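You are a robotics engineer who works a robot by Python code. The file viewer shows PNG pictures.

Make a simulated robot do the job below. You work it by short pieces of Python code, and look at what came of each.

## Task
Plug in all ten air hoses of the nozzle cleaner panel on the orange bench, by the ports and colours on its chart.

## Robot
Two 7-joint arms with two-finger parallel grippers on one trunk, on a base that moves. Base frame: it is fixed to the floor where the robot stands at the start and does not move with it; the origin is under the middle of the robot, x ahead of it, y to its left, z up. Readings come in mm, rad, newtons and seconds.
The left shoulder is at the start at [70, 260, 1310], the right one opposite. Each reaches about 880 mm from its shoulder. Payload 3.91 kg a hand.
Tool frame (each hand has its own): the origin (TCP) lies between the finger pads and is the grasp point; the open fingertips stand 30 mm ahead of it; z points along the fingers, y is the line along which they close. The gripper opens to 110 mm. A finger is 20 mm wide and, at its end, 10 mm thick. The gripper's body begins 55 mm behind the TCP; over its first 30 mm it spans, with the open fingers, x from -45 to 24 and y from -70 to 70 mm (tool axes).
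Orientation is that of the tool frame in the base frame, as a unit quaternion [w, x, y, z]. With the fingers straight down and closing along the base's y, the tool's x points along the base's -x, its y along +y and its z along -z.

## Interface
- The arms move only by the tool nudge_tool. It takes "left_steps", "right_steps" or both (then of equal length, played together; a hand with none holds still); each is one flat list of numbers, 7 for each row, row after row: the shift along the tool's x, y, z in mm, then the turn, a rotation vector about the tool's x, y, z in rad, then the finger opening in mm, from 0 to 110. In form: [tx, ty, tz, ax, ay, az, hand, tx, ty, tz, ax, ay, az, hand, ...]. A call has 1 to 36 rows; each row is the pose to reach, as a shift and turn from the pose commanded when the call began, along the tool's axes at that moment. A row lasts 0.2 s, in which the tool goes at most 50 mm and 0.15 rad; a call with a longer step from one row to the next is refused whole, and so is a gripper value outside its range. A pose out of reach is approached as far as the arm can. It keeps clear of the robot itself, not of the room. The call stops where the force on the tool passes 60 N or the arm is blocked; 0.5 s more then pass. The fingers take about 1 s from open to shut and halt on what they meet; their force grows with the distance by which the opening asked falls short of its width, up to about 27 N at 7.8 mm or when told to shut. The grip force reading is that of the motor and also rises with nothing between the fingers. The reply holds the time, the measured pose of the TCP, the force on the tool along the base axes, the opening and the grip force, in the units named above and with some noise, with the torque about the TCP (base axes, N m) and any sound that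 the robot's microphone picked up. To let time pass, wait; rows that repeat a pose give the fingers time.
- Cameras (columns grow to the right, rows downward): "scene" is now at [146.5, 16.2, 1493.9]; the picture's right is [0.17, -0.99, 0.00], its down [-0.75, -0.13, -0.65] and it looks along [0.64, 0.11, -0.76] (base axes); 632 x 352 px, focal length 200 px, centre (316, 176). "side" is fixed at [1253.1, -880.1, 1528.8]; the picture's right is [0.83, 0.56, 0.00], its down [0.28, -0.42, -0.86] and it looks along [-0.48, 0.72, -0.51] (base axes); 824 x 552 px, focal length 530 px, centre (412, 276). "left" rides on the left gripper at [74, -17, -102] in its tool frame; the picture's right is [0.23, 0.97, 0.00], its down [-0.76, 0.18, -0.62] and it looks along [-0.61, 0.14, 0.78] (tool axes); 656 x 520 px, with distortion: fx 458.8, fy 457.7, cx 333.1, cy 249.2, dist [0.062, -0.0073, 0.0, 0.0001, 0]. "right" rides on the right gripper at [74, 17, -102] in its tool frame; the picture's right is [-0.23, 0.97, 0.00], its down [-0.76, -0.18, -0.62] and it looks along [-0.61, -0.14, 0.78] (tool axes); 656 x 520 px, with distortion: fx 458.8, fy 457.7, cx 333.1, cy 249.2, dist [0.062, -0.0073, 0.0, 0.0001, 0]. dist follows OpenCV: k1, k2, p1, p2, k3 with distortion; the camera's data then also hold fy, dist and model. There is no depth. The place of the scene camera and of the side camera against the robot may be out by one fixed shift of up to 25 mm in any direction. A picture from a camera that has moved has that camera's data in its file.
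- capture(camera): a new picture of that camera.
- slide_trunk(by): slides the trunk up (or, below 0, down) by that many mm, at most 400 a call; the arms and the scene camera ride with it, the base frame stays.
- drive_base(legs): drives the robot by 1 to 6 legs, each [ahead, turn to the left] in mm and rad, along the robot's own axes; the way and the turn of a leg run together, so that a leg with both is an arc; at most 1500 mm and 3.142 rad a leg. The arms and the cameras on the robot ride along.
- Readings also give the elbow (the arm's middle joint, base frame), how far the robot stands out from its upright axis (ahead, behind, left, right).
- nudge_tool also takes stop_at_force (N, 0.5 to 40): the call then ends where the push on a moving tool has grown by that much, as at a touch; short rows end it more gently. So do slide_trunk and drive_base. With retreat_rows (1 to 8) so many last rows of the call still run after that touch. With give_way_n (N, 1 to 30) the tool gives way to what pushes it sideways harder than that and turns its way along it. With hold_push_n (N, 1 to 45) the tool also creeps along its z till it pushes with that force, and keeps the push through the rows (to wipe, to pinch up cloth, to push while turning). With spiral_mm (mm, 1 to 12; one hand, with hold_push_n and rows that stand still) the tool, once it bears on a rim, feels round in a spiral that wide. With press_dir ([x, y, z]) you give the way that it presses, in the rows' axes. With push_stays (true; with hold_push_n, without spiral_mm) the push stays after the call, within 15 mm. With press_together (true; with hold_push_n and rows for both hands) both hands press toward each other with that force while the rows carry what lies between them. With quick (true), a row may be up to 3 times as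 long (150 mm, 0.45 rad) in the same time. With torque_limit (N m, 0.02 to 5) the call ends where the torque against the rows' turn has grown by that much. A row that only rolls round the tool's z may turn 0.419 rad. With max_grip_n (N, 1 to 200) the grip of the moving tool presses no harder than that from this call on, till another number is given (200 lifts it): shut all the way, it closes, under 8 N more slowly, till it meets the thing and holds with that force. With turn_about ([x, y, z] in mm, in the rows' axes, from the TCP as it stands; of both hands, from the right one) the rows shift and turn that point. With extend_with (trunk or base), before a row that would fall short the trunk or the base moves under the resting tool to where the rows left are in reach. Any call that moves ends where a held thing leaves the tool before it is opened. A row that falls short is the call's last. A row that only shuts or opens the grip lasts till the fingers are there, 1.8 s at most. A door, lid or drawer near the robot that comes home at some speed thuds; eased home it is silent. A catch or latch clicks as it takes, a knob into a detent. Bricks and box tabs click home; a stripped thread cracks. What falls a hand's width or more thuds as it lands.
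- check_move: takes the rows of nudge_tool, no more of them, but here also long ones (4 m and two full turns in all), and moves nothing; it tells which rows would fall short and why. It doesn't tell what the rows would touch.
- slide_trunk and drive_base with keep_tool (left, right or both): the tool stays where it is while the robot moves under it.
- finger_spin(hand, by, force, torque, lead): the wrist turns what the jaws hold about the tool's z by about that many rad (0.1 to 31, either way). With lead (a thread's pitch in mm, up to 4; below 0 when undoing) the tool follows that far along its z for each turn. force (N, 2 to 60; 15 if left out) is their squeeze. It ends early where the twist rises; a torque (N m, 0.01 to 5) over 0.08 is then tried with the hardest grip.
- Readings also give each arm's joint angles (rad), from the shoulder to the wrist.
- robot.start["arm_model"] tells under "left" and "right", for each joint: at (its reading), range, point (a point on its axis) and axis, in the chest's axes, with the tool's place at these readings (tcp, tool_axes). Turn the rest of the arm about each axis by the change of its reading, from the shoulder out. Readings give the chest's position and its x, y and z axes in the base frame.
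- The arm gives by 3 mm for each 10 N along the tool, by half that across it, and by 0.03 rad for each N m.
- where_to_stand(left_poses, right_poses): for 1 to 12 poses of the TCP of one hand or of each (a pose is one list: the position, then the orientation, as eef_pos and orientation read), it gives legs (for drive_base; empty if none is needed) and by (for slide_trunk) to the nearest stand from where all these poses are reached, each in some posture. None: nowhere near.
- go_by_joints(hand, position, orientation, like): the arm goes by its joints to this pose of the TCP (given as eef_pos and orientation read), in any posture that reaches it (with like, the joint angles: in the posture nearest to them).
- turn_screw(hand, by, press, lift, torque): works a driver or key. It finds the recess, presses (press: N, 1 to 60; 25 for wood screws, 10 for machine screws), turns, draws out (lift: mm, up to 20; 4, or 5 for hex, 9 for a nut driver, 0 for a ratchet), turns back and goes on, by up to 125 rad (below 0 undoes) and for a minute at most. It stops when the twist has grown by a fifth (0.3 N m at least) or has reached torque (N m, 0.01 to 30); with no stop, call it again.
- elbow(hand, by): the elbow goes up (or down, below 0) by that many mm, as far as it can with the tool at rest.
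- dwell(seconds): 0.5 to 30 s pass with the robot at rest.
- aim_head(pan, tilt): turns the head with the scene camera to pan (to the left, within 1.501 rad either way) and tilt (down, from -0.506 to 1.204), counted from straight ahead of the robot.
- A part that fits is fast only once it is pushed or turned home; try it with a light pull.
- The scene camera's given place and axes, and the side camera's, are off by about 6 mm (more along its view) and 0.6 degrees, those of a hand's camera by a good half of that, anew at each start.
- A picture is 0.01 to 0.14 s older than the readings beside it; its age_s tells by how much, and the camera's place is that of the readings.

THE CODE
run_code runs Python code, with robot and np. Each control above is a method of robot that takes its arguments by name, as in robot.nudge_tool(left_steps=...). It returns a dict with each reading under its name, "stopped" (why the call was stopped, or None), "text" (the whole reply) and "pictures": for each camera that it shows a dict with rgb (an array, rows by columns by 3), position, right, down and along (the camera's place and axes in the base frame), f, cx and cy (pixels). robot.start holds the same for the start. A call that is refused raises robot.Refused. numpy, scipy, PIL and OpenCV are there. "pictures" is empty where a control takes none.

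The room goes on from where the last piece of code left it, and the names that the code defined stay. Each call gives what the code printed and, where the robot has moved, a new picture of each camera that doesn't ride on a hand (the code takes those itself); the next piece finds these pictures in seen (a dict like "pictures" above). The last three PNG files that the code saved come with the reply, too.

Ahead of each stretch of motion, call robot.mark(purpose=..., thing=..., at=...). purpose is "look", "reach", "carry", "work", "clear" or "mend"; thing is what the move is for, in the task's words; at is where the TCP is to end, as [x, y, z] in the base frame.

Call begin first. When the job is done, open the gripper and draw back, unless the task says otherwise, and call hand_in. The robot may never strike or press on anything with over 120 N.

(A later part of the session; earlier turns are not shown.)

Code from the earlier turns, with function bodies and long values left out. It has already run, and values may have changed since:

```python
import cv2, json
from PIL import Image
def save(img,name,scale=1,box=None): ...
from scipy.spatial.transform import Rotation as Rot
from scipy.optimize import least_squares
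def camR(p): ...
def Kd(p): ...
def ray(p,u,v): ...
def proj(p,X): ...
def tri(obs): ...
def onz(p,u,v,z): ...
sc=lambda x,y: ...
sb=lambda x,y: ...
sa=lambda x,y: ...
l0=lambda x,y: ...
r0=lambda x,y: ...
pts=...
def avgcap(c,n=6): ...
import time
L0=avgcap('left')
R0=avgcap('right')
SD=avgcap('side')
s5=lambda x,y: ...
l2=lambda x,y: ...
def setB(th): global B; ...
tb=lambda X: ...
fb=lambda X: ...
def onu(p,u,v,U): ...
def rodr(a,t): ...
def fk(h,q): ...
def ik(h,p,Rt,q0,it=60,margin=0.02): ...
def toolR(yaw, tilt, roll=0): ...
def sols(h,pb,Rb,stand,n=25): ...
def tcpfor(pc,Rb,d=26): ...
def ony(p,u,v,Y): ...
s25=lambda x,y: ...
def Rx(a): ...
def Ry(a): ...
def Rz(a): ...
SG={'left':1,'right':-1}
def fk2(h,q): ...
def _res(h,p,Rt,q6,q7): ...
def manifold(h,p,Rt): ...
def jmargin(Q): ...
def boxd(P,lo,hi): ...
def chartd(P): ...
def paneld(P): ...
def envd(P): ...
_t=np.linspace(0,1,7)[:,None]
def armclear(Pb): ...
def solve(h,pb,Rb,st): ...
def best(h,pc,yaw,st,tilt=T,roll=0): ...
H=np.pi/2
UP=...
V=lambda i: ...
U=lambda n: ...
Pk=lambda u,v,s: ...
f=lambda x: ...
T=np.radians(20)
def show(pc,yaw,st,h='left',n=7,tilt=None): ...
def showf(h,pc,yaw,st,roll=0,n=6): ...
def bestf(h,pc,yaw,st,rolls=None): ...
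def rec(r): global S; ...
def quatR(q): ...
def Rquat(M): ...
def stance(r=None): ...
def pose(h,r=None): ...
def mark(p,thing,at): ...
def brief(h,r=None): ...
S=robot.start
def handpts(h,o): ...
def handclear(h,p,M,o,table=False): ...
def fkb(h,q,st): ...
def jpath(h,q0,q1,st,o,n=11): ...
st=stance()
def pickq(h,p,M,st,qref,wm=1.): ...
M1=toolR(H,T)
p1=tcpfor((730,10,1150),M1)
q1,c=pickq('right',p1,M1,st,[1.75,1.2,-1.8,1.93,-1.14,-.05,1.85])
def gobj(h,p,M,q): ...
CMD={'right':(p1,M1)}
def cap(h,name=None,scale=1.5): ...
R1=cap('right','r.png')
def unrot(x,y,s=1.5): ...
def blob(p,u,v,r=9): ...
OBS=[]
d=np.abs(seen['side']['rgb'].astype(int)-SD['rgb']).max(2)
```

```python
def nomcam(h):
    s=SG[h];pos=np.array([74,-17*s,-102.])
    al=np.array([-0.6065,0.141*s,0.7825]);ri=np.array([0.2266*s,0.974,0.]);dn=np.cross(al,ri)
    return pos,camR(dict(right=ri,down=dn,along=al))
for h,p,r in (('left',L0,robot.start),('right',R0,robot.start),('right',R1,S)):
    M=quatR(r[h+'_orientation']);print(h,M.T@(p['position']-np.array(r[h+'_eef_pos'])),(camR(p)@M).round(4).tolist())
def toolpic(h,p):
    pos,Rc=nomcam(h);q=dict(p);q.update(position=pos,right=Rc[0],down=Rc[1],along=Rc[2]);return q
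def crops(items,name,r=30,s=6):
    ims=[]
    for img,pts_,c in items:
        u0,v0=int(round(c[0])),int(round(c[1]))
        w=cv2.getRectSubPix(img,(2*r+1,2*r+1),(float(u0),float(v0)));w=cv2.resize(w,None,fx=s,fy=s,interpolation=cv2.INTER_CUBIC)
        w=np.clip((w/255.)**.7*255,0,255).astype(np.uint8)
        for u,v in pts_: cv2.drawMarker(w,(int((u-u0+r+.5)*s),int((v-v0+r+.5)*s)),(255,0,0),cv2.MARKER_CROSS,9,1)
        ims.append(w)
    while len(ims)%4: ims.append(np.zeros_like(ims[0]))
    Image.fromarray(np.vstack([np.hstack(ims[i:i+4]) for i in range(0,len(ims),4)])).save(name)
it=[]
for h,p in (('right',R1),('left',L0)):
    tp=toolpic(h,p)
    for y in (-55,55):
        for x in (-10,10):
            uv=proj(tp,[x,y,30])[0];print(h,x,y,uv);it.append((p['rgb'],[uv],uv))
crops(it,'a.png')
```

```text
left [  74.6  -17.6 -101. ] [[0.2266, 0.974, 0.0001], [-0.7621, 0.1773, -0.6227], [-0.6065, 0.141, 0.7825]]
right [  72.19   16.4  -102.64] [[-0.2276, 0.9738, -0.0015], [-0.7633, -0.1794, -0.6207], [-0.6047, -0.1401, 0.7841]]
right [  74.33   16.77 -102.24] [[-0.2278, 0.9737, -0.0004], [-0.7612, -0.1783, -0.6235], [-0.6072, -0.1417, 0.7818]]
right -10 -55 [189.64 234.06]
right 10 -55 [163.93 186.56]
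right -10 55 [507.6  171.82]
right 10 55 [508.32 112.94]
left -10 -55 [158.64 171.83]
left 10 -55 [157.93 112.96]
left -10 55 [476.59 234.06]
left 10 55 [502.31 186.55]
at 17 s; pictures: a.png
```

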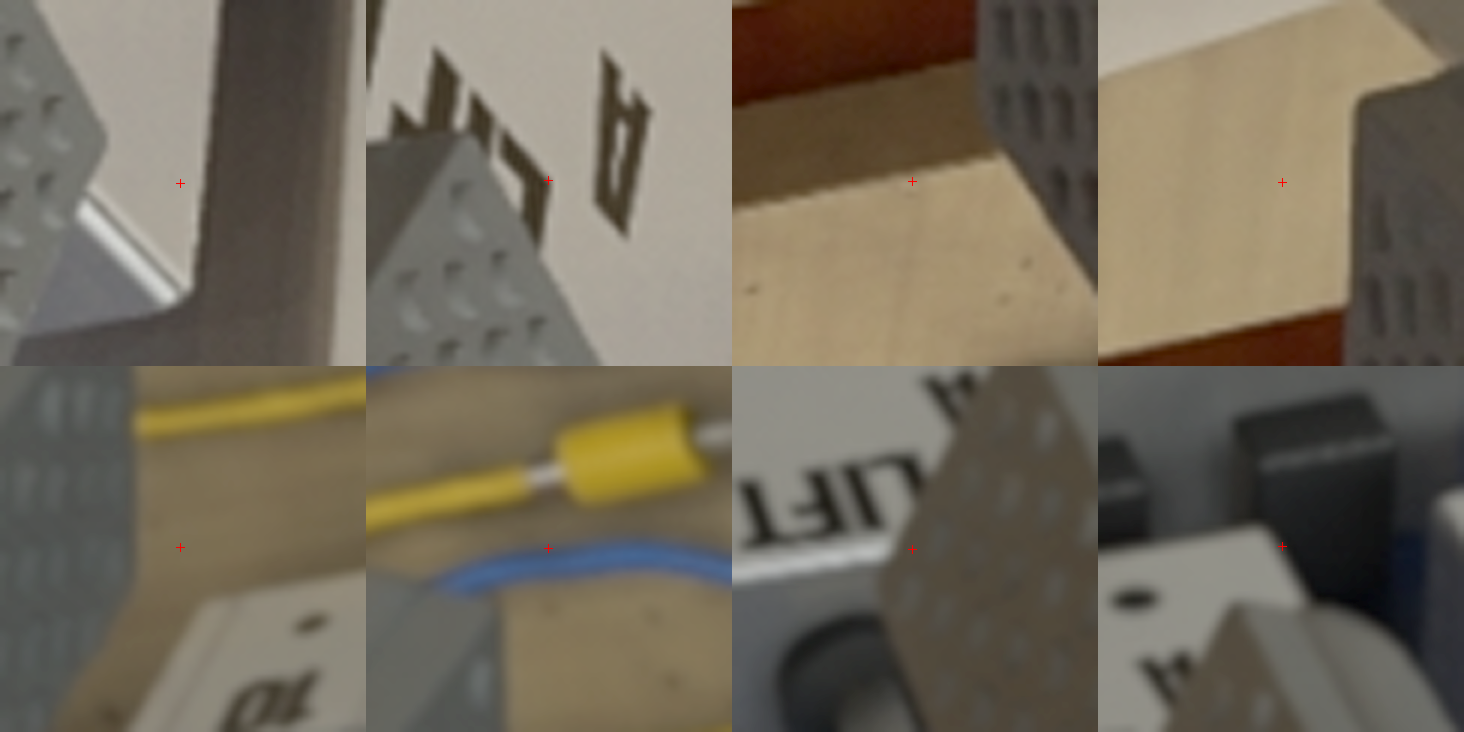

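```python
FOBS=[('right',(-10,-55,30),177.3,227.7),('right',(10,-55,30),150.8,178.2),('right',(-10,55,30),518.5,160.7),('right',(10,55,30),520.7,98.7),
('left',(-10,-55,30),151.2,178.0),('left',(10,-55,30),149.8,120.8),('left',(-10,55,30),470.5,239.5),('left',(10,55,30),494.7,195.7)]
SC1=seen['scene']
b5=lambda x,y:(SC1,200+x/5-.4,y/5-.4)
for n,(x,y) in zip(UP,[(66,654),(129,656),(226,659),(289,663),(384,665),(446,668),(548,671),(612,674),(712,677),(776,680)]):
    OBS.append(('scene',SC1,n,*blob(SC1,*b5(x,y)[1:],r=3)))
for n,(x,y) in zip(range(1,8),[(210,776),(262,778),(311,780),(362,782),(413,784),(464,786),(516,789)]):
    OBS.append(('scene',SC1,n,*blob(SC1,*b5(x,y)[1:],r=2)))
def cname(p): return 'side' if p['cx']==412 else 'scene' if p['cx']==316 else None
POBS=[]
for k,o in pts.items():
    if k[:3] in('red','blu','yel') or k in('panel TR','panel TL','panel BR','table FR','table FL','chart BR'):
        for p,u,v in o: POBS.append((cname(p) or ('left' if p['position'][1]>0 else 'right'),p,k,u,v))
POBS+=[('right',R1,'blue3 L',*unrot(407,673)),('side',SD,'blue3 L',*s5(552,527)[1:])]
for k,o in {'chart TR':[sc(530,238),s5(373,314),l2(210,178)],'chart TL':[sc(37,354),s5(377,88)],'vTR':[s5(750,785),l2(221,525)],'vTL':[s5(762,413),l2(1187,345),(R1,*unrot(611,567))],'clampTR':[l2(1241,552),(R1,*unrot(663,365))],'liftTR':[l2(880,611),(R1,*unrot(887,589))],'cbBL':[s5(438,493),(R1,*unrot(286,633))]}.items():
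    for p,u,v in o: POBS.append((cname(p) or ('right' if p is R1 else 'left'),p,k,u,v))
CAMS=['left','right','scene','side']
CAL={c:np.zeros(6) for c in CAMS};SHIFT=np.zeros(3)
def fix(c,p,e=None,sh=None,dp=None):
    e=CAL[c] if e is None else e;sh=SHIFT if sh is None else sh
    Rc=p.get('_R');
    if Rc is None: Rc=p['_R']=camR(p)
    pos=p['position']+Rc.T@e[:3]+(sh if c in('scene','side') else 0)
    R2=cv2.Rodrigues(e[3:]*1e-3)[0]@Rc
    if dp is not None: pos=pos+dp[:3];R2=cv2.Rodrigues(dp[3:]*1e-3)[0]@R2
    q=dict(p);q.pop('_R',None);q.update(position=pos,right=R2[0],down=R2[1],along=R2[2]);return q
def fproj(p,X):
    Y=(np.atleast_2d(X)-p['position'])@np.array([p['right'],p['down'],p['along']]).T;x=Y[:,:2]/Y[:,2:];r2=(x*x).sum(1)[:,None]
    d=p.get('dist',np.zeros(5));x=x*(1+d[0]*r2+d[1]*r2*r2)
    return x*[p['f'],p.get('fy',p['f'])]+[p['cx'],p['cy']]
UN=list(UP)
# panel parameters: dtheta(mrad), uV, vV1, pitchV, zV, uU, vU0, pitchU, pair, zU, zplug
PAN=np.array([0,812,118,42.4,928,824,195,121,46.5,1050,875.])
def port(n,g=None):
    g=PAN if g is None else g
    if isinstance(n,(int,np.integer)): X=np.array([g[1],g[2]-g[3]*(n-1),g[4]])
    else: i=UN.index(n);X=np.array([g[5],g[6]-g[7]*(i//2)-g[8]*(i%2),g[9]])
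    X[0]-=g[0]*1e-3*(X[1]+75);return X
def runBA(verbose=True):
    global PAN,SHIFT,PT
    names=sorted({o[2] for o in POBS});pics={}
    for o in OBS+POBS: pics.setdefault(id(o[1]),(o[0],o[1]))
    ids=list(pics);X0=[]
    for n in names:
        oo=[(fix(o[0],o[1]),o[3],o[4]) for o in POBS if o[2]==n]
        X0.append(tb(tri(oo)[0] if len(oo)>1 else onz(*oo[0],PAN[10])))
    x0=np.r_[np.concatenate([CAL[c] for c in CAMS]),SHIFT,PAN,np.zeros(6*len(ids)),np.ravel(X0)]
    tps={h:toolpic(h,L0) for h in('left','right')}
    isplug=np.array([n[:3] in('red','blu','yel') for n in names])
    grp={i:([o for o in OBS if id(o[1])==i],[o for o in POBS if id(o[1])==i]) for i in ids}
    def res(x,split=False):
        E={c:x[6*i:6*i+6] for i,c in enumerate(CAMS)};sh=x[24:27];g=x[27:38];D=x[38:38+6*len(ids)].reshape(-1,6);X=x[38+6*len(ids):].reshape(-1,3)
        r1=[];r2=[];r3=[]
        for j,i in enumerate(ids):
            c,p=pics[i];q=fix(c,p,E[c],sh,D[j]);a,b=grp[i]
            if a: r1.append((fproj(q,fb([port(o[2],g) for o in a]))-[o[3:5] for o in a]).ravel()/.4)
            if b: r2.append((fproj(q,fb([X[names.index(o[2])] for o in b]))-[o[3:5] for o in b]).ravel()/.8)
        for h in tps:
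            a=[o for o in FOBS if o[0]==h];r3.append((fproj(fix(h,tps[h],E[h]),np.array([o[1] for o in a],float))-[o[2:4] for o in a]).ravel()/2.)
        pr=[E['left']/[3,3,6,5,5,5],E['right']/[3,3,6,5,5,5],E['scene']/[5,5,10,9,9,9],E['side']/[5,5,10,9,9,9],sh/14,(D/[.6,.6,.6,1,1,1]).ravel(),(X[isplug,2]-g[10])/.7]
        if split:return r1,r2,r3
        return np.concatenate(r1+r2+r3+pr)
    s=least_squares(res,x0,loss='soft_l1',f_scale=2.,x_scale=1.,max_nfev=25);x=s.x
    for i,c in enumerate(CAMS):CAL[c]=x[6*i:6*i+6]
    SHIFT=x[24:27];PAN=x[27:38];PT=dict(zip(names,x[38+6*len(ids):].reshape(-1,3)))
    sd=np.sqrt(np.diag(np.linalg.pinv(s.jac.T@s.jac)))
    if verbose:
        print('rms',[np.sqrt(np.mean(np.concatenate(r)**2)).round(2) for r in res(x,True)]);print(CAL,SHIFT);print('PAN',PAN);print('sd ',sd[27:38])
t=time.time();runBA();print(time.time()-t)
for k,v in PT.items():print(k,v.round(1))
```

```text
rms [np.float64(1.25), np.float64(0.54), np.float64(116.25)]
{'left': array([  5.24,  -3.76,  22.82, -16.44,   6.59,   0.99]), 'right': array([ 2.49, -6.67, 17.29, -0.61, -5.54, -3.8 ]), 'scene': array([  1.34,  -4.35,  29.62,   5.42, -16.92,   7.  ]), 'side': array([-0.41, -5.6 , 18.33,  5.92, -2.63, -8.05])} [  2.64  16.72 -13.01]
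PAN [  -8.05  807.3   117.18   41.89  922.83  818.08  190.64  119.47   45.48 1042.59  871.72]
sd  [3.19 2.68 2.69 0.41 4.5  2.74 3.16 1.14 0.48 3.23 4.35]
7.249414920806885
blue1 L [401.5 219.3 871.9]
blue1 R [ 404.4 -334.6  871.8]
blue2 L [ 435.6 -226.3  871.7]
blue3 L [696.5 188.9 872. ]
blue3 R [ 688.1 -362.2  871.3]
blue4 L [747.4  47.5 871.8]
blue4 R [ 741.9 -504.7  871.6]
cbBL [622.6 243.1 871.4]
chart BR [ 477.4 -166.5  865.7]
chart TL [ 580.6  251.2 1116. ]
chart TR [ 631.4 -151.5 1117.5]
clampTR [ 821.5  122.1 1096.2]
liftTR [ 820.2    1.5 1098.3]
panel BR [ 864.7 -393.9  863.8]
panel TL [ 869.2  243.4 1168.6]
panel TR [ 866.  -388.7 1170.9]
red1 L [376.6  19.  871.9]
red1 R [ 366.  -536.8  871.9]
red2 R [ 627.1 -777.   871.4]
table FL [346.7 324.  865. ]
table FR [ 333.3 -853.   860.5]
vTL [810.9 146.2 967.4]
vTR [ 808.9 -289.5  965. ]
yel1 L [ 508.3 -237.2  871.7]
yel2 L [ 564.5 -220.2  871.9]
yel2 R [ 558.7 -777.6  871.8]
yel3 L [ 716.6 -245.6  871.8]
yel4 L [ 779.2 -210.4  871.7]
at 17 s; pictures: none, as the robot has not moved
```

```python
def toolpic(h,p):
    pos,Rc=nomcam(h);q=dict(p);q.pop('_R',None);q.update(position=pos,right=Rc[0],down=Rc[1],along=Rc[2]);return q
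runBA()
for k,v in PT.items():print(k,v.round(1))
```

```text
rms [np.float64(1.2), np.float64(0.34), np.float64(0.5)]
{'left': array([ 2.01, -2.49, -0.03,  1.57, -2.36,  0.23]), 'right': array([0.61, 1.  , 9.3 , 2.68, 0.18, 2.35]), 'scene': array([-0.54,  2.07, 10.72,  0.5 , -5.81,  7.98]), 'side': array([ 1.79, -1.86,  0.6 ,  3.59, -2.96, -0.69])} [11.34  3.52 -8.3 ]
PAN [  -6.5   815.25  124.39   43.62  923.18  825.48  201.88  125.05   47.59 1046.7   869.75]
sd  [2.3  1.37 1.46 0.24 2.74 1.15 1.61 0.57 0.31 1.59 2.72]
blue1 L [398.2 225.5 869.8]
blue1 R [ 404.9 -344.1  869.7]
blue2 L [ 436.4 -233.2  869.7]
blue3 L [700.2 198.5 869.8]
blue3 R [ 693.4 -372.1  869.7]
blue4 L [753.4  53.7 869.7]
blue4 R [ 750.2 -517.   869.7]
cbBL [622.4 259.1 864.4]
chart BR [ 478.9 -172.   863.2]
chart TL [ 580.3  257.9 1122. ]
chart TR [ 628.7 -157.  1122.5]
clampTR [ 828.6  130.4 1102.3]
liftTR [ 826.4    3.5 1105.3]
panel BR [ 875.7 -401.6  862.3]
panel TL [ 877.   252.1 1177.8]
panel TR [ 874.9 -399.  1177.8]
red1 L [373.8  18.1 869.8]
red1 R [ 366.5 -552.   869.7]
red2 R [ 634.2 -797.   869.6]
table FL [341.2 335.2 860.1]
table FR [ 334.  -875.1  855.8]
vTL [818.6 155.5 968.1]
vTR [ 816.3 -298.8  967.8]
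yel1 L [ 510.6 -244.2  869.7]
yel2 L [ 567.8 -226.7  869.9]
yel2 R [ 564.5 -798.3  869.9]
yel3 L [ 722.5 -252.1  869.9]
yel4 L [ 787.6 -215.2  869.8]
at 17 s; pictures: none, as the robot has not moved
```

```python
ZT=861.5
CH_O=np.array([478,-172,ZT]);_e=np.array([-50,420,0.]);_e/=np.linalg.norm(_e);_n=np.array([_e[1],-_e[0],0]);CH_R=np.array([_n,_e,[0,0,1.]]);_sl=np.arctan2(261,152)
def chartd(P):
    Y=(P-CH_O)@CH_R.T
    a=Y[...,0]*np.cos(_sl)+Y[...,2]*np.sin(_sl);b=-Y[...,0]*np.sin(_sl)+Y[...,2]*np.cos(_sl)
    d1=boxd(np.stack([a,Y[...,1],b],-1),[0,0,-3],[303,420,3])
    d2=boxd(Y,[0,0,-5],[190,420,6]);d3=boxd(Y,[100,65,0],[165,355,150])
    return np.minimum(np.minimum(d1,d2),d3)
def paneld(P):
    return np.min([boxd(P,[814,-299,900],[870,156,969]),boxd(P,[824,-370,1025],[870,228,1105]),boxd(P,[836,-335,1105],[862,192,1138]),boxd(P,[866,-402,ZT],[878,254,1180]),boxd(P,[995,-900,ZT],[1030,345,1420])],0)
def envd(P): return np.minimum(np.minimum(chartd(P),paneld(P)),P[...,2]-ZT)
def armclear(Pb):
    seg=lambda i:Pb[...,i,None,:]*(1-_t)+Pb[...,i+1,None,:]*_t
    return np.minimum(np.minimum(envd(seg(0)).min(-1)-62,envd(seg(1)).min(-1)-52),envd(seg(2)).min(-1)-44)
def handpts(h,o):
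    P=[]
    for s in (-1,1):
        for x in (-10,10):
            for z,w in ((30,10),(5,11),(0,14),(-55,15)):
                P+= [(x,s*(o/2+w),z,0),(x,s*o/2,z,0)]
        for x in (-22,24):
            for z in (-55,-85,-105): P.append((x,s*52,z,0))
        for z in (-55,-100): P.append((-45,s*17,z,0))
    P.append((80,-17*SG[h],-110,22));P.append((50,-8*SG[h],-125,14))
    for z in (-125,-155,-190):P.append((0,0,z,40))
    return np.array(P,float)
def handclear(h,p,M,o):
    Hp=handpts(h,o);W=p+Hp[:,:3]@M.T
    return (chartd(W)-Hp[:,3]).min(),(paneld(W)-Hp[:,3]).min(),(W[:,2]-ZT-Hp[:,3]).min()
OPEN={'left':110.,'right':110.}
CMD['left']=pose('left')
from scipy.spatial.transform import Slerp
from scipy.ndimage import gaussian_filter1d
def plan(h,way,vmax=42.,wmax=.135,blend=35.,start=None,o0=None,ease=True):
    # way: list of (p,M,opening); a smooth path through them, cut into rows
    p0,M0=start or CMD[h];W=[(np.array(p0,float),M0,OPEN[h] if o0 is None else o0)]+[(np.array(a,float),b,c) for a,b,c in way]
    PP=[];QQ=[];OO=[]
    for (a,A,oa),(b,Bm,ob) in zip(W[:-1],W[1:]):
        L_=max(np.linalg.norm(b-a),Rot.from_matrix(Bm@A.T).magnitude()*vmax/wmax,1);n=int(np.ceil(L_));t=np.arange(n)/n
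        PP.append(a+(b-a)*t[:,None]);OO.append(oa+(ob-oa)*t);QQ.append(Slerp([0,1],Rot.from_matrix([A,Bm]))(t).as_quat())
    PP=np.vstack(PP+[W[-1][0][None]]);OO=np.r_[np.concatenate(OO),W[-1][2]];QQ=np.vstack(QQ+[Rot.from_matrix(W[-1][1]).as_quat()[None]])
    for i in range(1,len(QQ)):
        if QQ[i]@QQ[i-1]<0:QQ[i]*=-1
    if len(W)>2 and blend:
        def sm(X):
            k=min(len(X)-1,int(blend*2));E=np.vstack([2*X[0]-X[k:0:-1],X,2*X[-1]-X[-2:-k-2:-1]]);return gaussian_filter1d(E,blend/2,axis=0,mode='nearest')[k:-k]
        a,b=PP[[0,-1]].copy(),QQ[[0,-1]].copy();PP=sm(PP);QQ=sm(QQ);PP[[0,-1]]=a;QQ[[0,-1]]=b
    RR=Rot.from_quat(QQ);ds=np.maximum(np.linalg.norm(np.diff(PP,axis=0),axis=1)/vmax,(RR[1:]*RR[:-1].inv()).magnitude()/wmax)+1e-6
    s=np.r_[0,np.cumsum(ds)];tot=s[-1]
    if ease and tot>1.2:
        n=int(np.ceil(tot+1.2));w=np.ones(n);w[0]=.5;w[-1]=.3
    else: n=int(np.ceil(tot));w=np.ones(n)
    sk=np.cumsum(w)/w.sum()*tot;idx=np.interp(sk,s,np.arange(len(s)))
    I=lambda X:np.array([np.interp(idx,np.arange(len(s)),X[:,k]) for k in range(X.shape[1])]).T
    return list(zip(I(PP),Rot.from_quat(I(QQ)).as_matrix(),np.interp(idx,np.arange(len(s)),OO)))
def flat(h,rows,start=None):
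    p0,M0=start or CMD[h];out=[]
    for p,M,o in rows: out+=list(M0.T@(p-p0))+list(Rot.from_matrix(M0.T@M).as_rotvec())+[float(np.clip(o,0,110))]
    return [float(x) for x in out]
def simrows(h,rows,q=None,st=None,pr=True):
    st=st or stance();Z=Rz(np.float64(st[2]));o=np.array([st[0],st[1],st[3]]);q=np.array(S[h+'_joint angles'] if q is None else q);out=[]
    for p,M,op in rows:
        q,ok=ik(h,Z.T@(p-o),Z.T@M,q);P,_=fkb(h,q,st);out.append((q,ok,armclear(P),*handclear(h,p,M,op)))
        if pr==2:print(p.round(),q,ok,np.round(out[-1][2:]))
    if pr: print('sim rows',len(rows),'ok',all(x[1] for x in out),'minmargin %.2f'%min(jmargin(x[0]) for x in out),'clear arm/chart/panel/table',np.min([x[2:] for x in out],0).round(),'qend',q,'elb',P[1].round())
    return out
def run(h,rows,**kw):
    r=rec(robot.nudge_tool(**{h+'_steps':flat(h,rows)},**kw));OPEN[h]=rows[-1][2]
    p,M=pose(h)
    if r['stopped'] or kw.get('hold_push_n') or np.linalg.norm(p-rows[-1][0])>4: CMD[h]=(p,M)
    else: CMD[h]=rows[-1][:2]
    brief(h);ex={k:v for k,v in r.items() if not k.startswith(('left_','right_')) and k not in robot.start}
    if ex:print(ex)
    return r
def chk(h,rows): print(robot.check_move(**{h+'_steps':flat(h,rows)})['text'])
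rows=plan('right',[(tcpfor((735,8,1080),M1),M1,40),(tcpfor((750,15,935),M1),M1,32)])
simrows('right',rows);chk('right',rows)
mark('reach','blue air hose for valve port 3',tcpfor((753,54,870),M1))
run('right',rows)
R2=cap('right','r.png')
```

```text
sim rows 7 ok True minmargin 0.31 clear arm/chart/panel/table [37. 62. 22. 66.] qend [ 1.18  1.09 -1.8   1.55 -0.63 -0.15  1.5 ] elb [ 749. -279. 1341.]
every row is in reach
right t 18.4 stop None p [749.6   6.1 959.1] F [-0.3 -0.5 -0.3] open 32.5 grip 0.1 q [ 1.21  1.09 -1.85  1.55 -0.61 -0.14  1.51] elb [ 750. -276. 1345.] st [ 115.46 -257.43    1.13 1423.3 ]
{"right joints allow a turn about the tool's z of": [1.571, -4.712]}
at 18 s; pictures: scene, side, r.png
```

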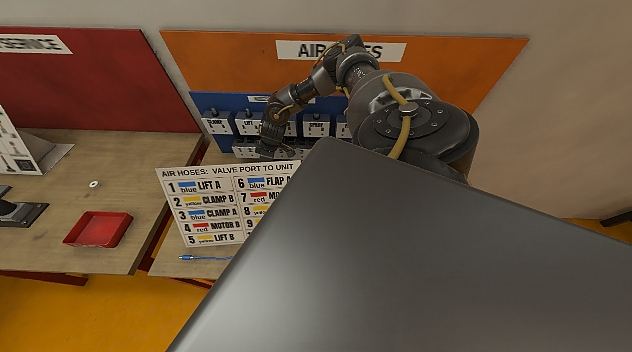

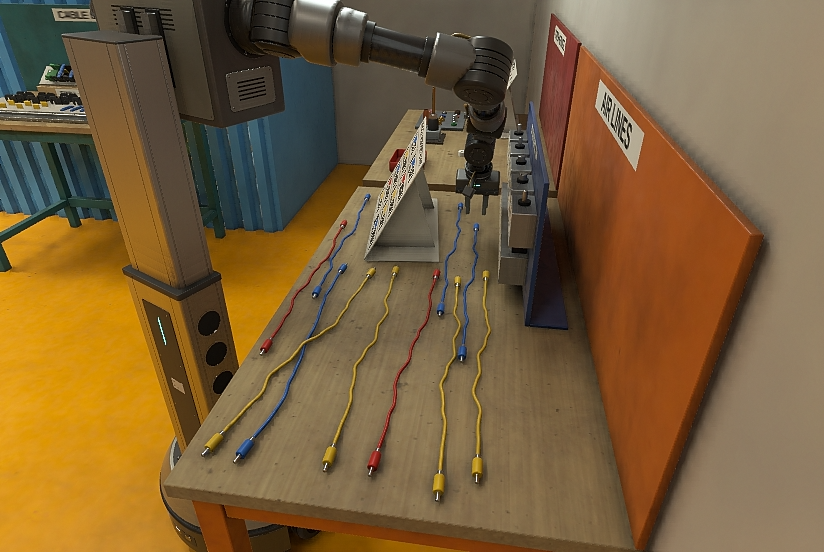

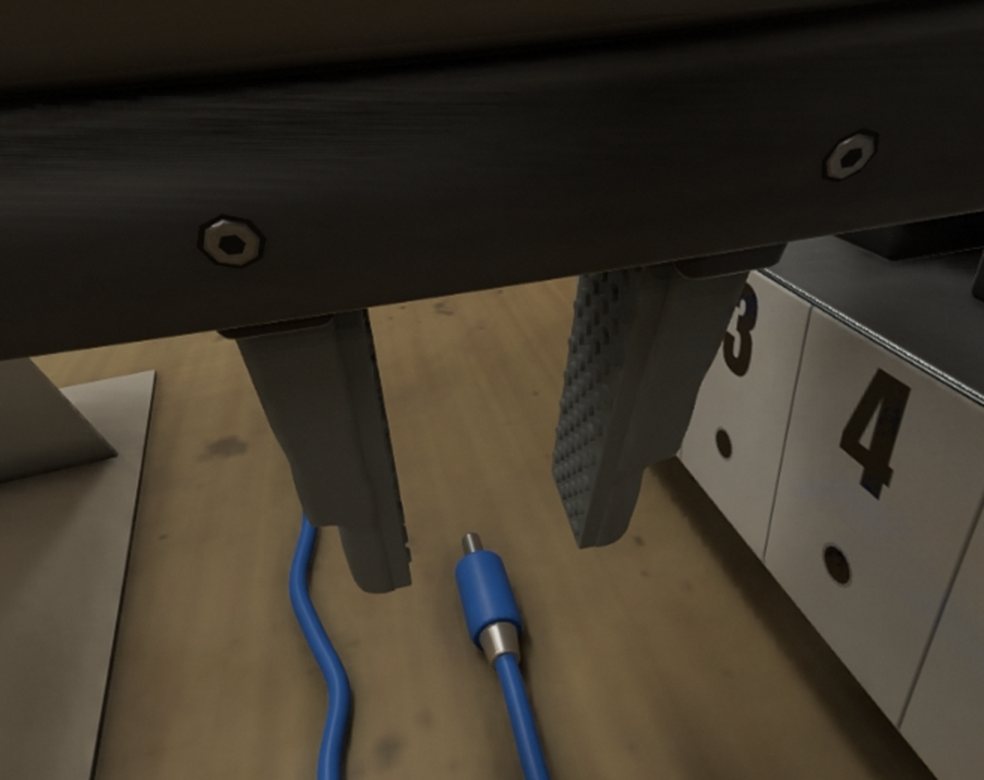

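```python
for n,(x,y) in {3:(724,443),4:(837,564)}.items(): OBS.append(('right',R2,n,*blob(R2,*unrot(x,y),r=20)))
POBS.append(('right',R2,'cbBL',*unrot(154,371)))
def cscore(img,col):
    a=img.astype(np.float32)+4;r,g,b=a[...,0],a[...,1],a[...,2]
    if col=='blue': return (b-r)/(b+r)-0.05
    if col=='red': return (r-g)/(r+g)-0.33
    return (g-b)/(g+b)-0.47
def bodycontour(p,uv,col,r=60,k=4,op=0):
    u0,v0=int(uv[0])-r,int(uv[1])-r;u0=max(u0,0);v0=max(v0,0)
    w=p['rgb'][v0:v0+2*r,u0:u0+2*r];w=cv2.resize(w,None,fx=k,fy=k,interpolation=cv2.INTER_CUBIC)
    m=(cv2.GaussianBlur(cscore(w,col),(0,0),2)>0).astype(np.uint8)
    if op: m=cv2.morphologyEx(m,cv2.MORPH_OPEN,cv2.getStructuringElement(cv2.MORPH_ELLIPSE,(op*k+1,op*k+1)))
    n,lab=cv2.connectedComponents(m);yy,xx=np.nonzero(m);c=(np.array(uv)-[u0,v0]+.5)*k-.5
    i=((xx-c[0])**2+(yy-c[1])**2).argmin();m=(lab==lab[yy[i],xx[i]]).astype(np.uint8)
    cs=max(cv2.findContours(m,cv2.RETR_EXTERNAL,cv2.CHAIN_APPROX_NONE)[0],key=len)
    hull=cv2.convexHull(cs);keep=[q[0] for q in cs[::3] if cv2.pointPolygonTest(hull,(float(q[0,0]),float(q[0,1])),True)<1.0*k]
    return (np.array(keep)+.5)/k-.5+[u0,v0]
_a=np.linspace(0,2*np.pi,40,endpoint=False)
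def cylpts(c,d,r,s0,s1):
    e1=np.cross(d,[.01,.3,1]);e1/=np.linalg.norm(e1);e2=np.cross(d,e1);ring=r*(np.cos(_a)[:,None]*e1+np.sin(_a)[:,None]*e2)
    return np.vstack([c+s0*d+ring,c+s1*d+ring])
def hulld(uv,C):
    hl=uv[cv2.convexHull(uv.astype(np.float32),returnPoints=False).ravel()];e=np.roll(hl,-1,0)-hl;n=np.c_[e[:,1],-e[:,0]];n/=np.linalg.norm(n,axis=1)[:,None]+1e-9
    if ((hl.mean(0)-hl[0])@n[0])>0:n=-n
    return np.einsum('ijk,jk->ij',C[:,None]-hl[None],n).max(1)
PR,PL=8.5,28.
def fitplug(c,p,uv,col,yaw,free=False,z=None,**kw):
    q=fix(c,p);C=bodycontour(p,uv,col,**kw);z0=z or ZT+PR;X=tb(onz(q,*C.mean(0),z0))
    def mk(x):
        r,l=(x[3],x[4]) if free else (PR,PL)
        return cylpts(np.array([x[0],x[1],z or ZT+r]),np.array([np.cos(x[2]),np.sin(x[2]),0]),r,-l/2,l/2)
    s=least_squares(lambda x:hulld(fproj(q,fb(mk(x))),C),[X[0],X[1],yaw]+([PR,PL] if free else []),loss='soft_l1',f_scale=.5,diff_step=None,x_scale=[1,1,.05]+([1,1] if free else []))
    return s.x,np.sqrt(np.mean(s.fun**2)),C,fproj(q,fb(mk(s.x)))
def overlay(p,sets,name,c,r=70,s=6):
    u0,v0=int(c[0]),int(c[1]);w=cv2.getRectSubPix(p['rgb'],(2*r+1,2*r+1),(float(u0),float(v0)));w=cv2.resize(w,None,fx=s,fy=s,interpolation=cv2.INTER_CUBIC)
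    w=np.ascontiguousarray(np.clip((w/255.)**.75*255,0,255).astype(np.uint8))
    for P_,colr in sets:
        for u,v in np.atleast_2d(P_): cv2.circle(w,(int((u-u0+r+.5)*s),int((v-v0+r+.5)*s)),1,colr,-1)
    w=w[::-1,::-1]
    if name: Image.fromarray(w).save(name)
    return w
runBA()
x,e,C,uv=fitplug('right',R2,unrot(487,592),'blue',H,free=True);print(x,e)
q=fix('right',R2);d=np.array([np.cos(x[2]),np.sin(x[2]),0]);c0=np.array([x[0],x[1],ZT+x[3]])
overlay(R2,[(C,(0,255,0)),(uv,(255,0,0)),(fproj(q,fb(cylpts(c0,d,3,x[4]/2+14,x[4]/2+14))),(255,255,0))],'a.png',C.mean(0))
print(PT['blue4 L'],PT['cbBL'])
```

```text
rms [np.float64(1.17), np.float64(0.34), np.float64(0.53)]
{'left': array([ 1.87, -2.38, -0.12,  0.93, -3.55,  0.57]), 'right': array([0.67, 1.06, 9.17, 2.16, 0.63, 3.15]), 'scene': array([-0.65,  2.29,  9.31,  1.04, -5.29,  8.54]), 'side': array([ 2.03, -1.56, -0.94,  3.68, -2.65, -0.41])} [11.86  3.29 -8.77]
PAN [  -5.9   816.    125.68   43.77  921.26  826.06  203.22  125.39   47.76 1045.68  868.6 ]
sd  [2.21 0.79 1.02 0.13 1.15 0.79 1.19 0.39 0.25 0.91 2.19]
[754.51  53.14   1.57   7.7   24.53] 0.26233997293841566
[753.52  54.37 868.56] [622.31 260.86 862.24]
at 18 s; pictures: a.png
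```

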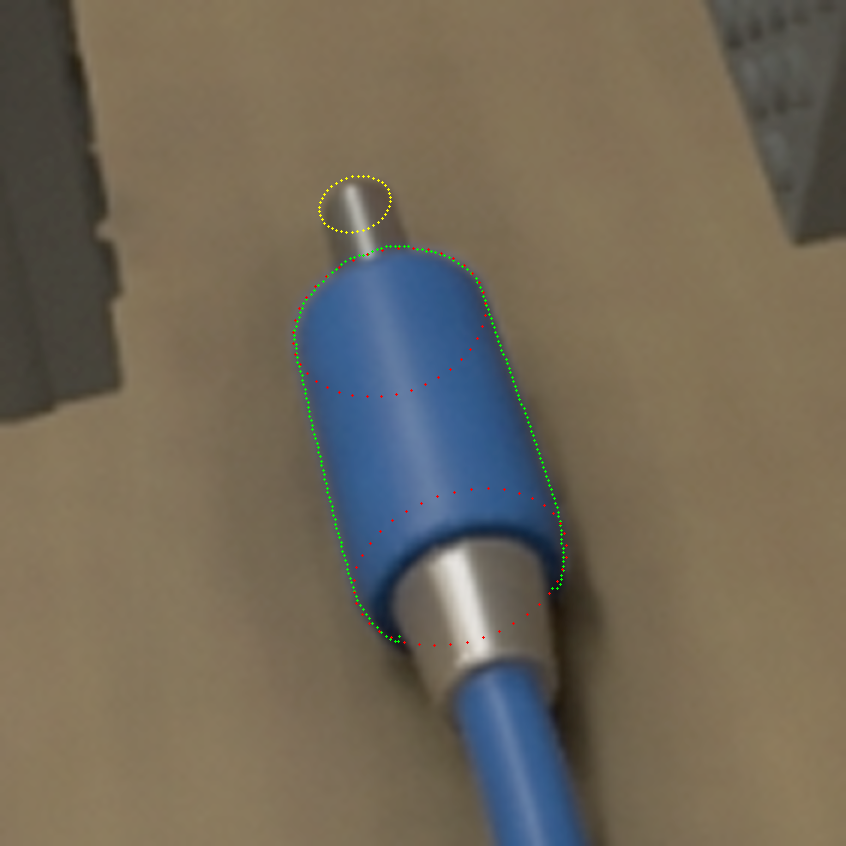

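```python
PR,PL=7.7,24.6
ZT=861.0
DG=26.4;BACK=3.0
def grasppose(x,dz=0):
    M=toolR(x[2],T);d=np.array([np.cos(x[2]),np.sin(x[2]),0]);return np.array([x[0],x[1],ZT+PR+dz])-BACK*d-DG*M[:,2],M
x,e,C,uv=fitplug('right',R2,unrot(487,592),'blue',H);print(x,e)
pg,Mg=grasppose(x)
rows=plan('right',[(pg+[0,-6,30],Mg,30),(pg+[0,0,7],Mg,30)],blend=20)
simrows('right',rows);run('right',rows)
R3=cap('right','r.png')
r=run('right',[(pg+[0,0,z],Mg,30) for z in (4,2,.5,-1,-2.5,-4)],stop_at_force=2.5)
print(pg)
R4=cap('right','r2.png')
```

```text
[754.58  53.61   1.57] 0.2652799891404293
sim rows 3 ok True minmargin 0.70 clear arm/chart/panel/table [24. 72.  7.  8.] qend [ 1.11  0.92 -1.86  1.29 -0.52 -0.07  1.48] elb [ 732. -226. 1304.]
right t 19.9 stop None p [755.   43.4 900.6] F [ 0.1 -0.2 -0.3] open 30.1 grip 0.1 q [ 1.1   0.92 -1.84  1.29 -0.53 -0.07  1.47] elb [ 729. -230. 1300.] st [ 115.85 -256.84    1.13 1423.3 ]
{"right joints allow a turn about the tool's z of": [1.745, -4.712]}
right t 21.7 stop stopped in row 6 (right hand): the force on the tool changed by as much as was asked; the commanded pose now lies on the row's line, as far along as the tool got p [755.2  41.1 891. ] F [-0.9 -0.  -0.3] open 30.2 grip 0.1 q [ 1.08  0.91 -1.83  1.26 -0.52 -0.06  1.46] elb [ 728. -223. 1296.] st [ 114.84 -258.03    1.13 1424.1 ]
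{"right joints allow a turn about the tool's z of": [6.283, -4.712], 'stopped in row 6 (right hand)': "the force on the tool changed by as much as was asked; the commanded pose now lies on the row's line, as far along as the tool got"}
[754.53  41.58 893.51]
at 22 s; pictures: scene, side, r.png, r2.png
```

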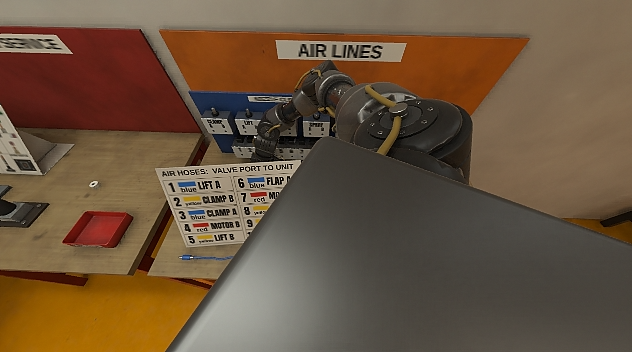

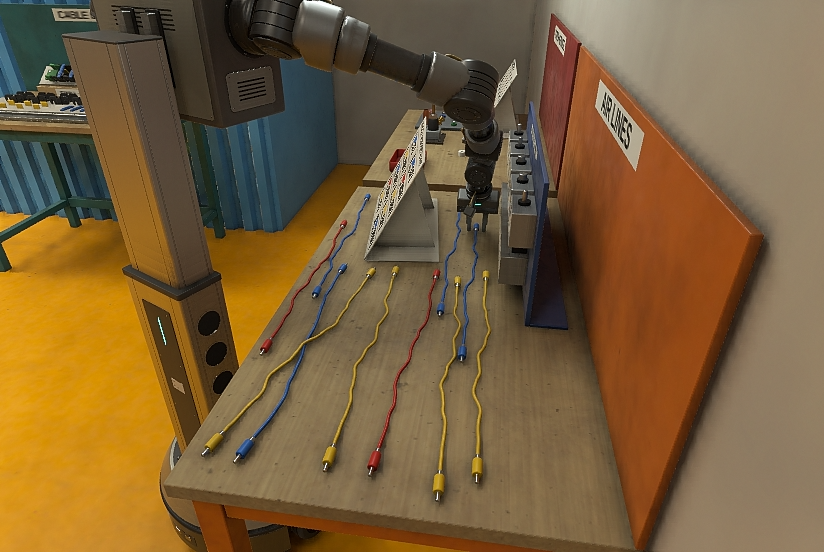

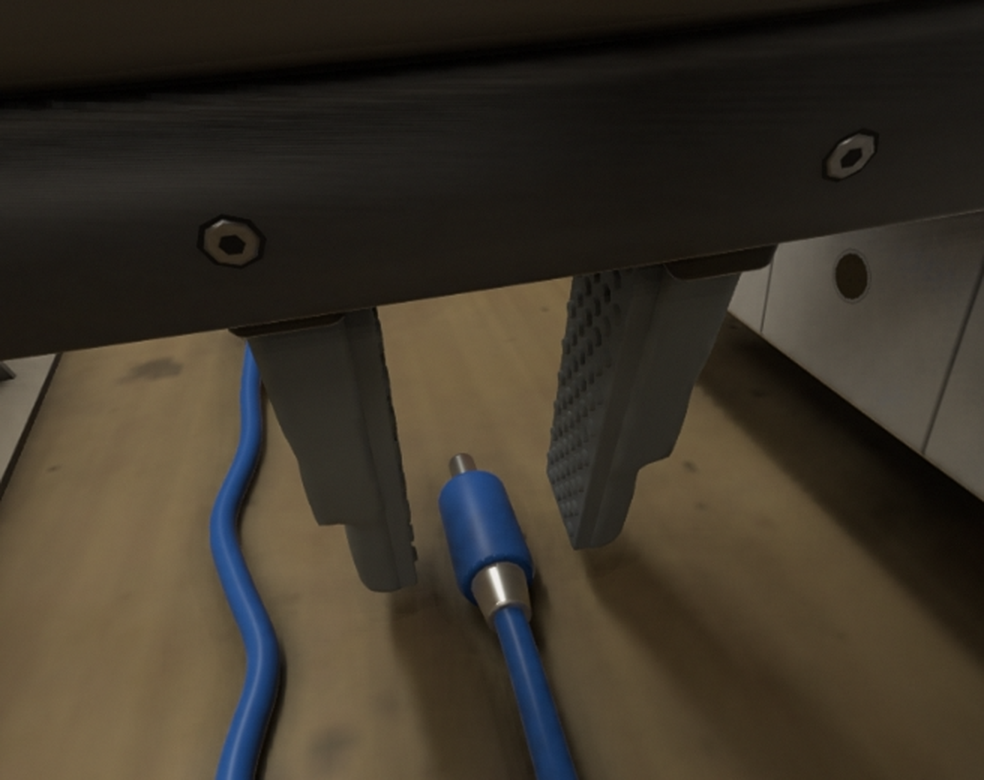

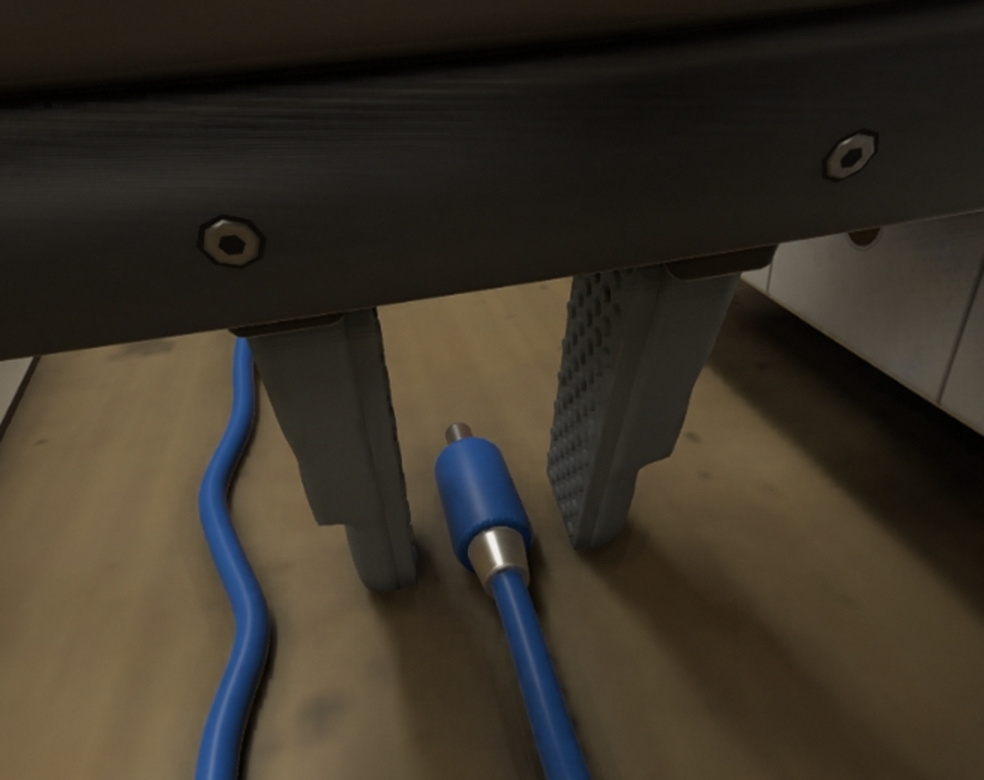

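```python
ZT=860.0
for zt in (859,860,861):
    ZT=zt
    print(zt,[fitplug('right',p,unrot(*uv),'blue',H,free=True)[0] for p,uv in ((R2,(487,592)),(R3,(485,525)),(R4,(480,490)))])
ZT=860.0
p,M=CMD['right']
run('right',[(p+[0,0,.4],M,0)])
R5=cap('right','r.png')
```

```text
859 [array([754.83,  55.33,   1.57,   7.82,  24.9 ]), array([756.24,  58.26,   1.56,   7.76,  25.87]), array([755.12,  56.04,   1.56,   7.65,  26.04])]
860 [array([754.71,  54.45,   1.57,   7.77,  24.75]), array([756.09,  57.24,   1.56,   7.69,  25.63]), array([754.96,  54.94,   1.56,   7.57,  25.78])]
861 [array([754.58,  53.58,   1.57,   7.72,  24.6 ]), array([755.95,  56.23,   1.56,   7.62,  25.4 ]), array([754.79,  53.83,   1.56,   7.5 ,  25.52])]
right t 22.5 stop None p [755.3  41.4 891. ] F [ 0.5 -0.6 -0.2] open 13.6 grip 27.4 q [ 1.08  0.91 -1.83  1.26 -0.52 -0.06  1.46] elb [ 728. -223. 1296.] st [ 114.8  -258.12    1.13 1424.1 ]
{"right joints allow a turn about the tool's z of": [6.283, -4.712]}
at 23 s; pictures: scene, side, r.png
```

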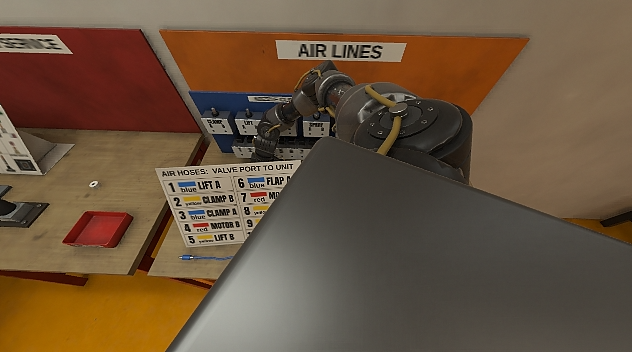

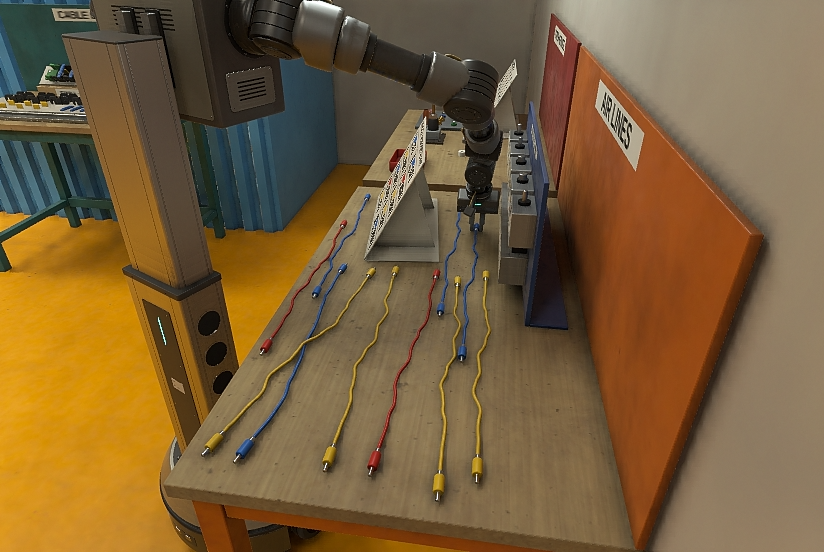

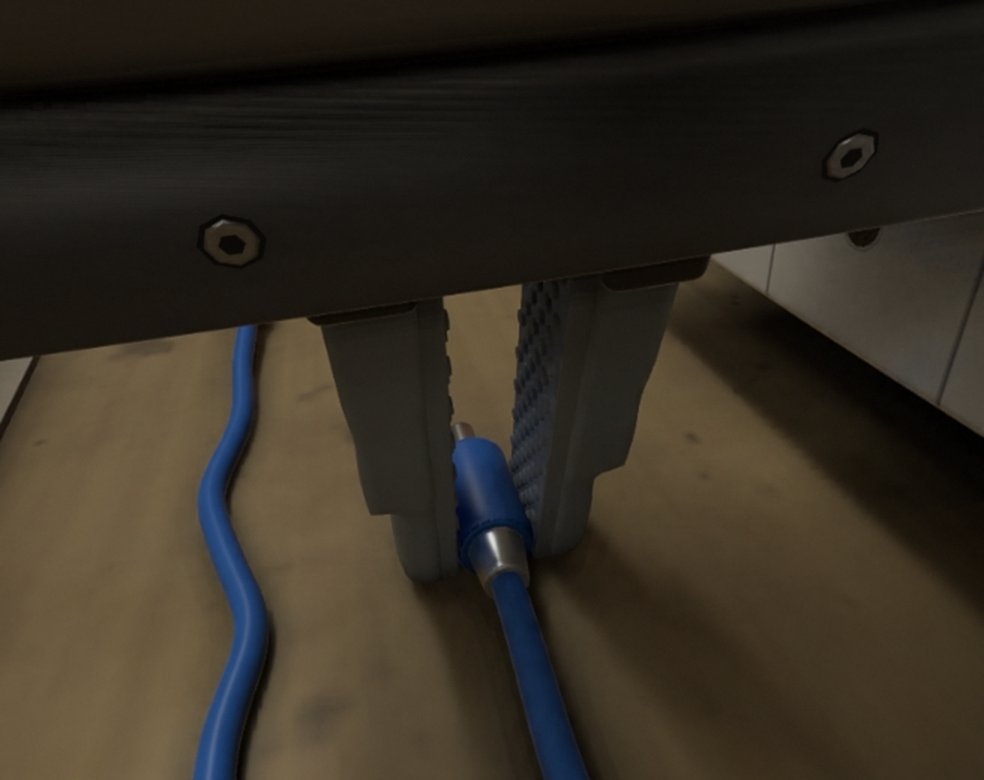

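```python
PR,PL,NL=7.6,25.5,14.5
HELD={}
DT=np.array([-np.cos(T),0,np.sin(T)]);UT=np.array([-np.sin(T),0,-np.cos(T)])  # plug axis and 'up' in tool axes
def held_from_table(h,pic,x):
    # plug centre in the tool frame, from a picture taken at the grasp pose
    q=fix(h,pic);c=fb([x[0],x[1],ZT+PR]);cc=np.array([q['right'],q['down'],q['along']])@(c-q['position'])
    t=fix(h,toolpic(h,pic));return t['position']+np.array([t['right'],t['down'],t['along']]).T@cc
x=fitplug('right',R4,unrot(480,490),'blue',H)[0];ct=held_from_table('right',R4,x);print(ct,ct@DT,ct@UT)
ct[1]=0;HELD['right']=ct
def hp(h,c,yaw,roll=0,o=0,pitch=0):
    M=toolR(yaw,T+pitch,roll);return (np.array(c,float)-M@HELD[h],M,o)
YP=-0.007
def pre(n,gap): return port(n)-(PL/2+NL+gap)*np.array([np.cos(YP),np.sin(YP),0])
tp=fix('right',toolpic('right',R5))
overlay(R5,[(fproj(tp,cylpts(ct,DT,PR,-PL/2,PL/2)),(255,0,0)),(fproj(tp,cylpts(ct,DT,3,PL/2+NL,PL/2+NL)),(255,255,0))],'a.png',unrot(480,490))
way=[hp('right',(748,52,905),1.3,.05),hp('right',(758,42,925),.5,.25),hp('right',pre(3,12)+[0,3,0],YP,.35)]
rows=plan('right',way);simrows('right',rows,pr=2);chk('right',rows)
```

```text
[-3.81  0.14 27.56] 13.00338791355572 -24.59948566053956
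[753.  41. 900.] [ 1.09  0.92 -1.82  1.3  -0.53 -0.09  1.52] True [27. 73.  8.  8.]
[749.  40. 917.] [ 1.1   0.96 -1.78  1.38 -0.58 -0.16  1.66] True [36. 59. 13. 26.]
[746.  39. 930.] [ 1.1   0.98 -1.75  1.44 -0.61 -0.21  1.8 ] True [43. 46. 22. 37.]
[746.  37. 933.] [ 1.09  1.   -1.72  1.46 -0.61 -0.25  1.92] True [47. 36. 24. 41.]
[747.  36. 936.] [ 1.07  1.01 -1.69  1.49 -0.61 -0.29  2.04] True [50. 27. 26. 44.]
[748.  35. 939.] [ 1.05  1.02 -1.67  1.51 -0.61 -0.33  2.16] True [53. 20. 28. 47.]
[748.  33. 942.] [ 1.04  1.03 -1.64  1.53 -0.62 -0.37  2.28] True [56. 14. 31. 49.]
[749.  32. 945.] [ 1.03  1.03 -1.62  1.55 -0.63 -0.41  2.41] True [55.  9. 35. 52.]
[750.  31. 948.] [ 1.01  1.04 -1.6   1.57 -0.64 -0.45  2.53] True [51.  7. 39. 55.]
[752.  31. 948.] [ 1.    1.03 -1.58  1.58 -0.64 -0.49  2.65] True [47.  6. 40. 55.]
[756.  32. 947.] [ 0.98  1.02 -1.56  1.58 -0.65 -0.55  2.77] True [44.  5. 38. 54.]
[760.  32. 946.] [ 0.97  1.01 -1.54  1.57 -0.66 -0.6   2.89] True [41.  6. 35. 53.]
[763.  33. 945.] [ 0.9   1.   -1.43  1.56 -0.71 -0.66  2.98] True [38.  9. 31. 52.]
[764.  33. 944.] [ 0.84  0.99 -1.33  1.55 -0.74 -0.69  2.98] True [38. 10. 30. 51.]
sim rows 14 ok True minmargin 0.02 clear arm/chart/panel/table [27.  5.  8.  8.] qend [ 0.84  0.99 -1.33  1.55 -0.74 -0.69  2.98] elb [ 727. -274. 1274.]
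every row is in reach
at 23 s; pictures: scene, side, a.png
```

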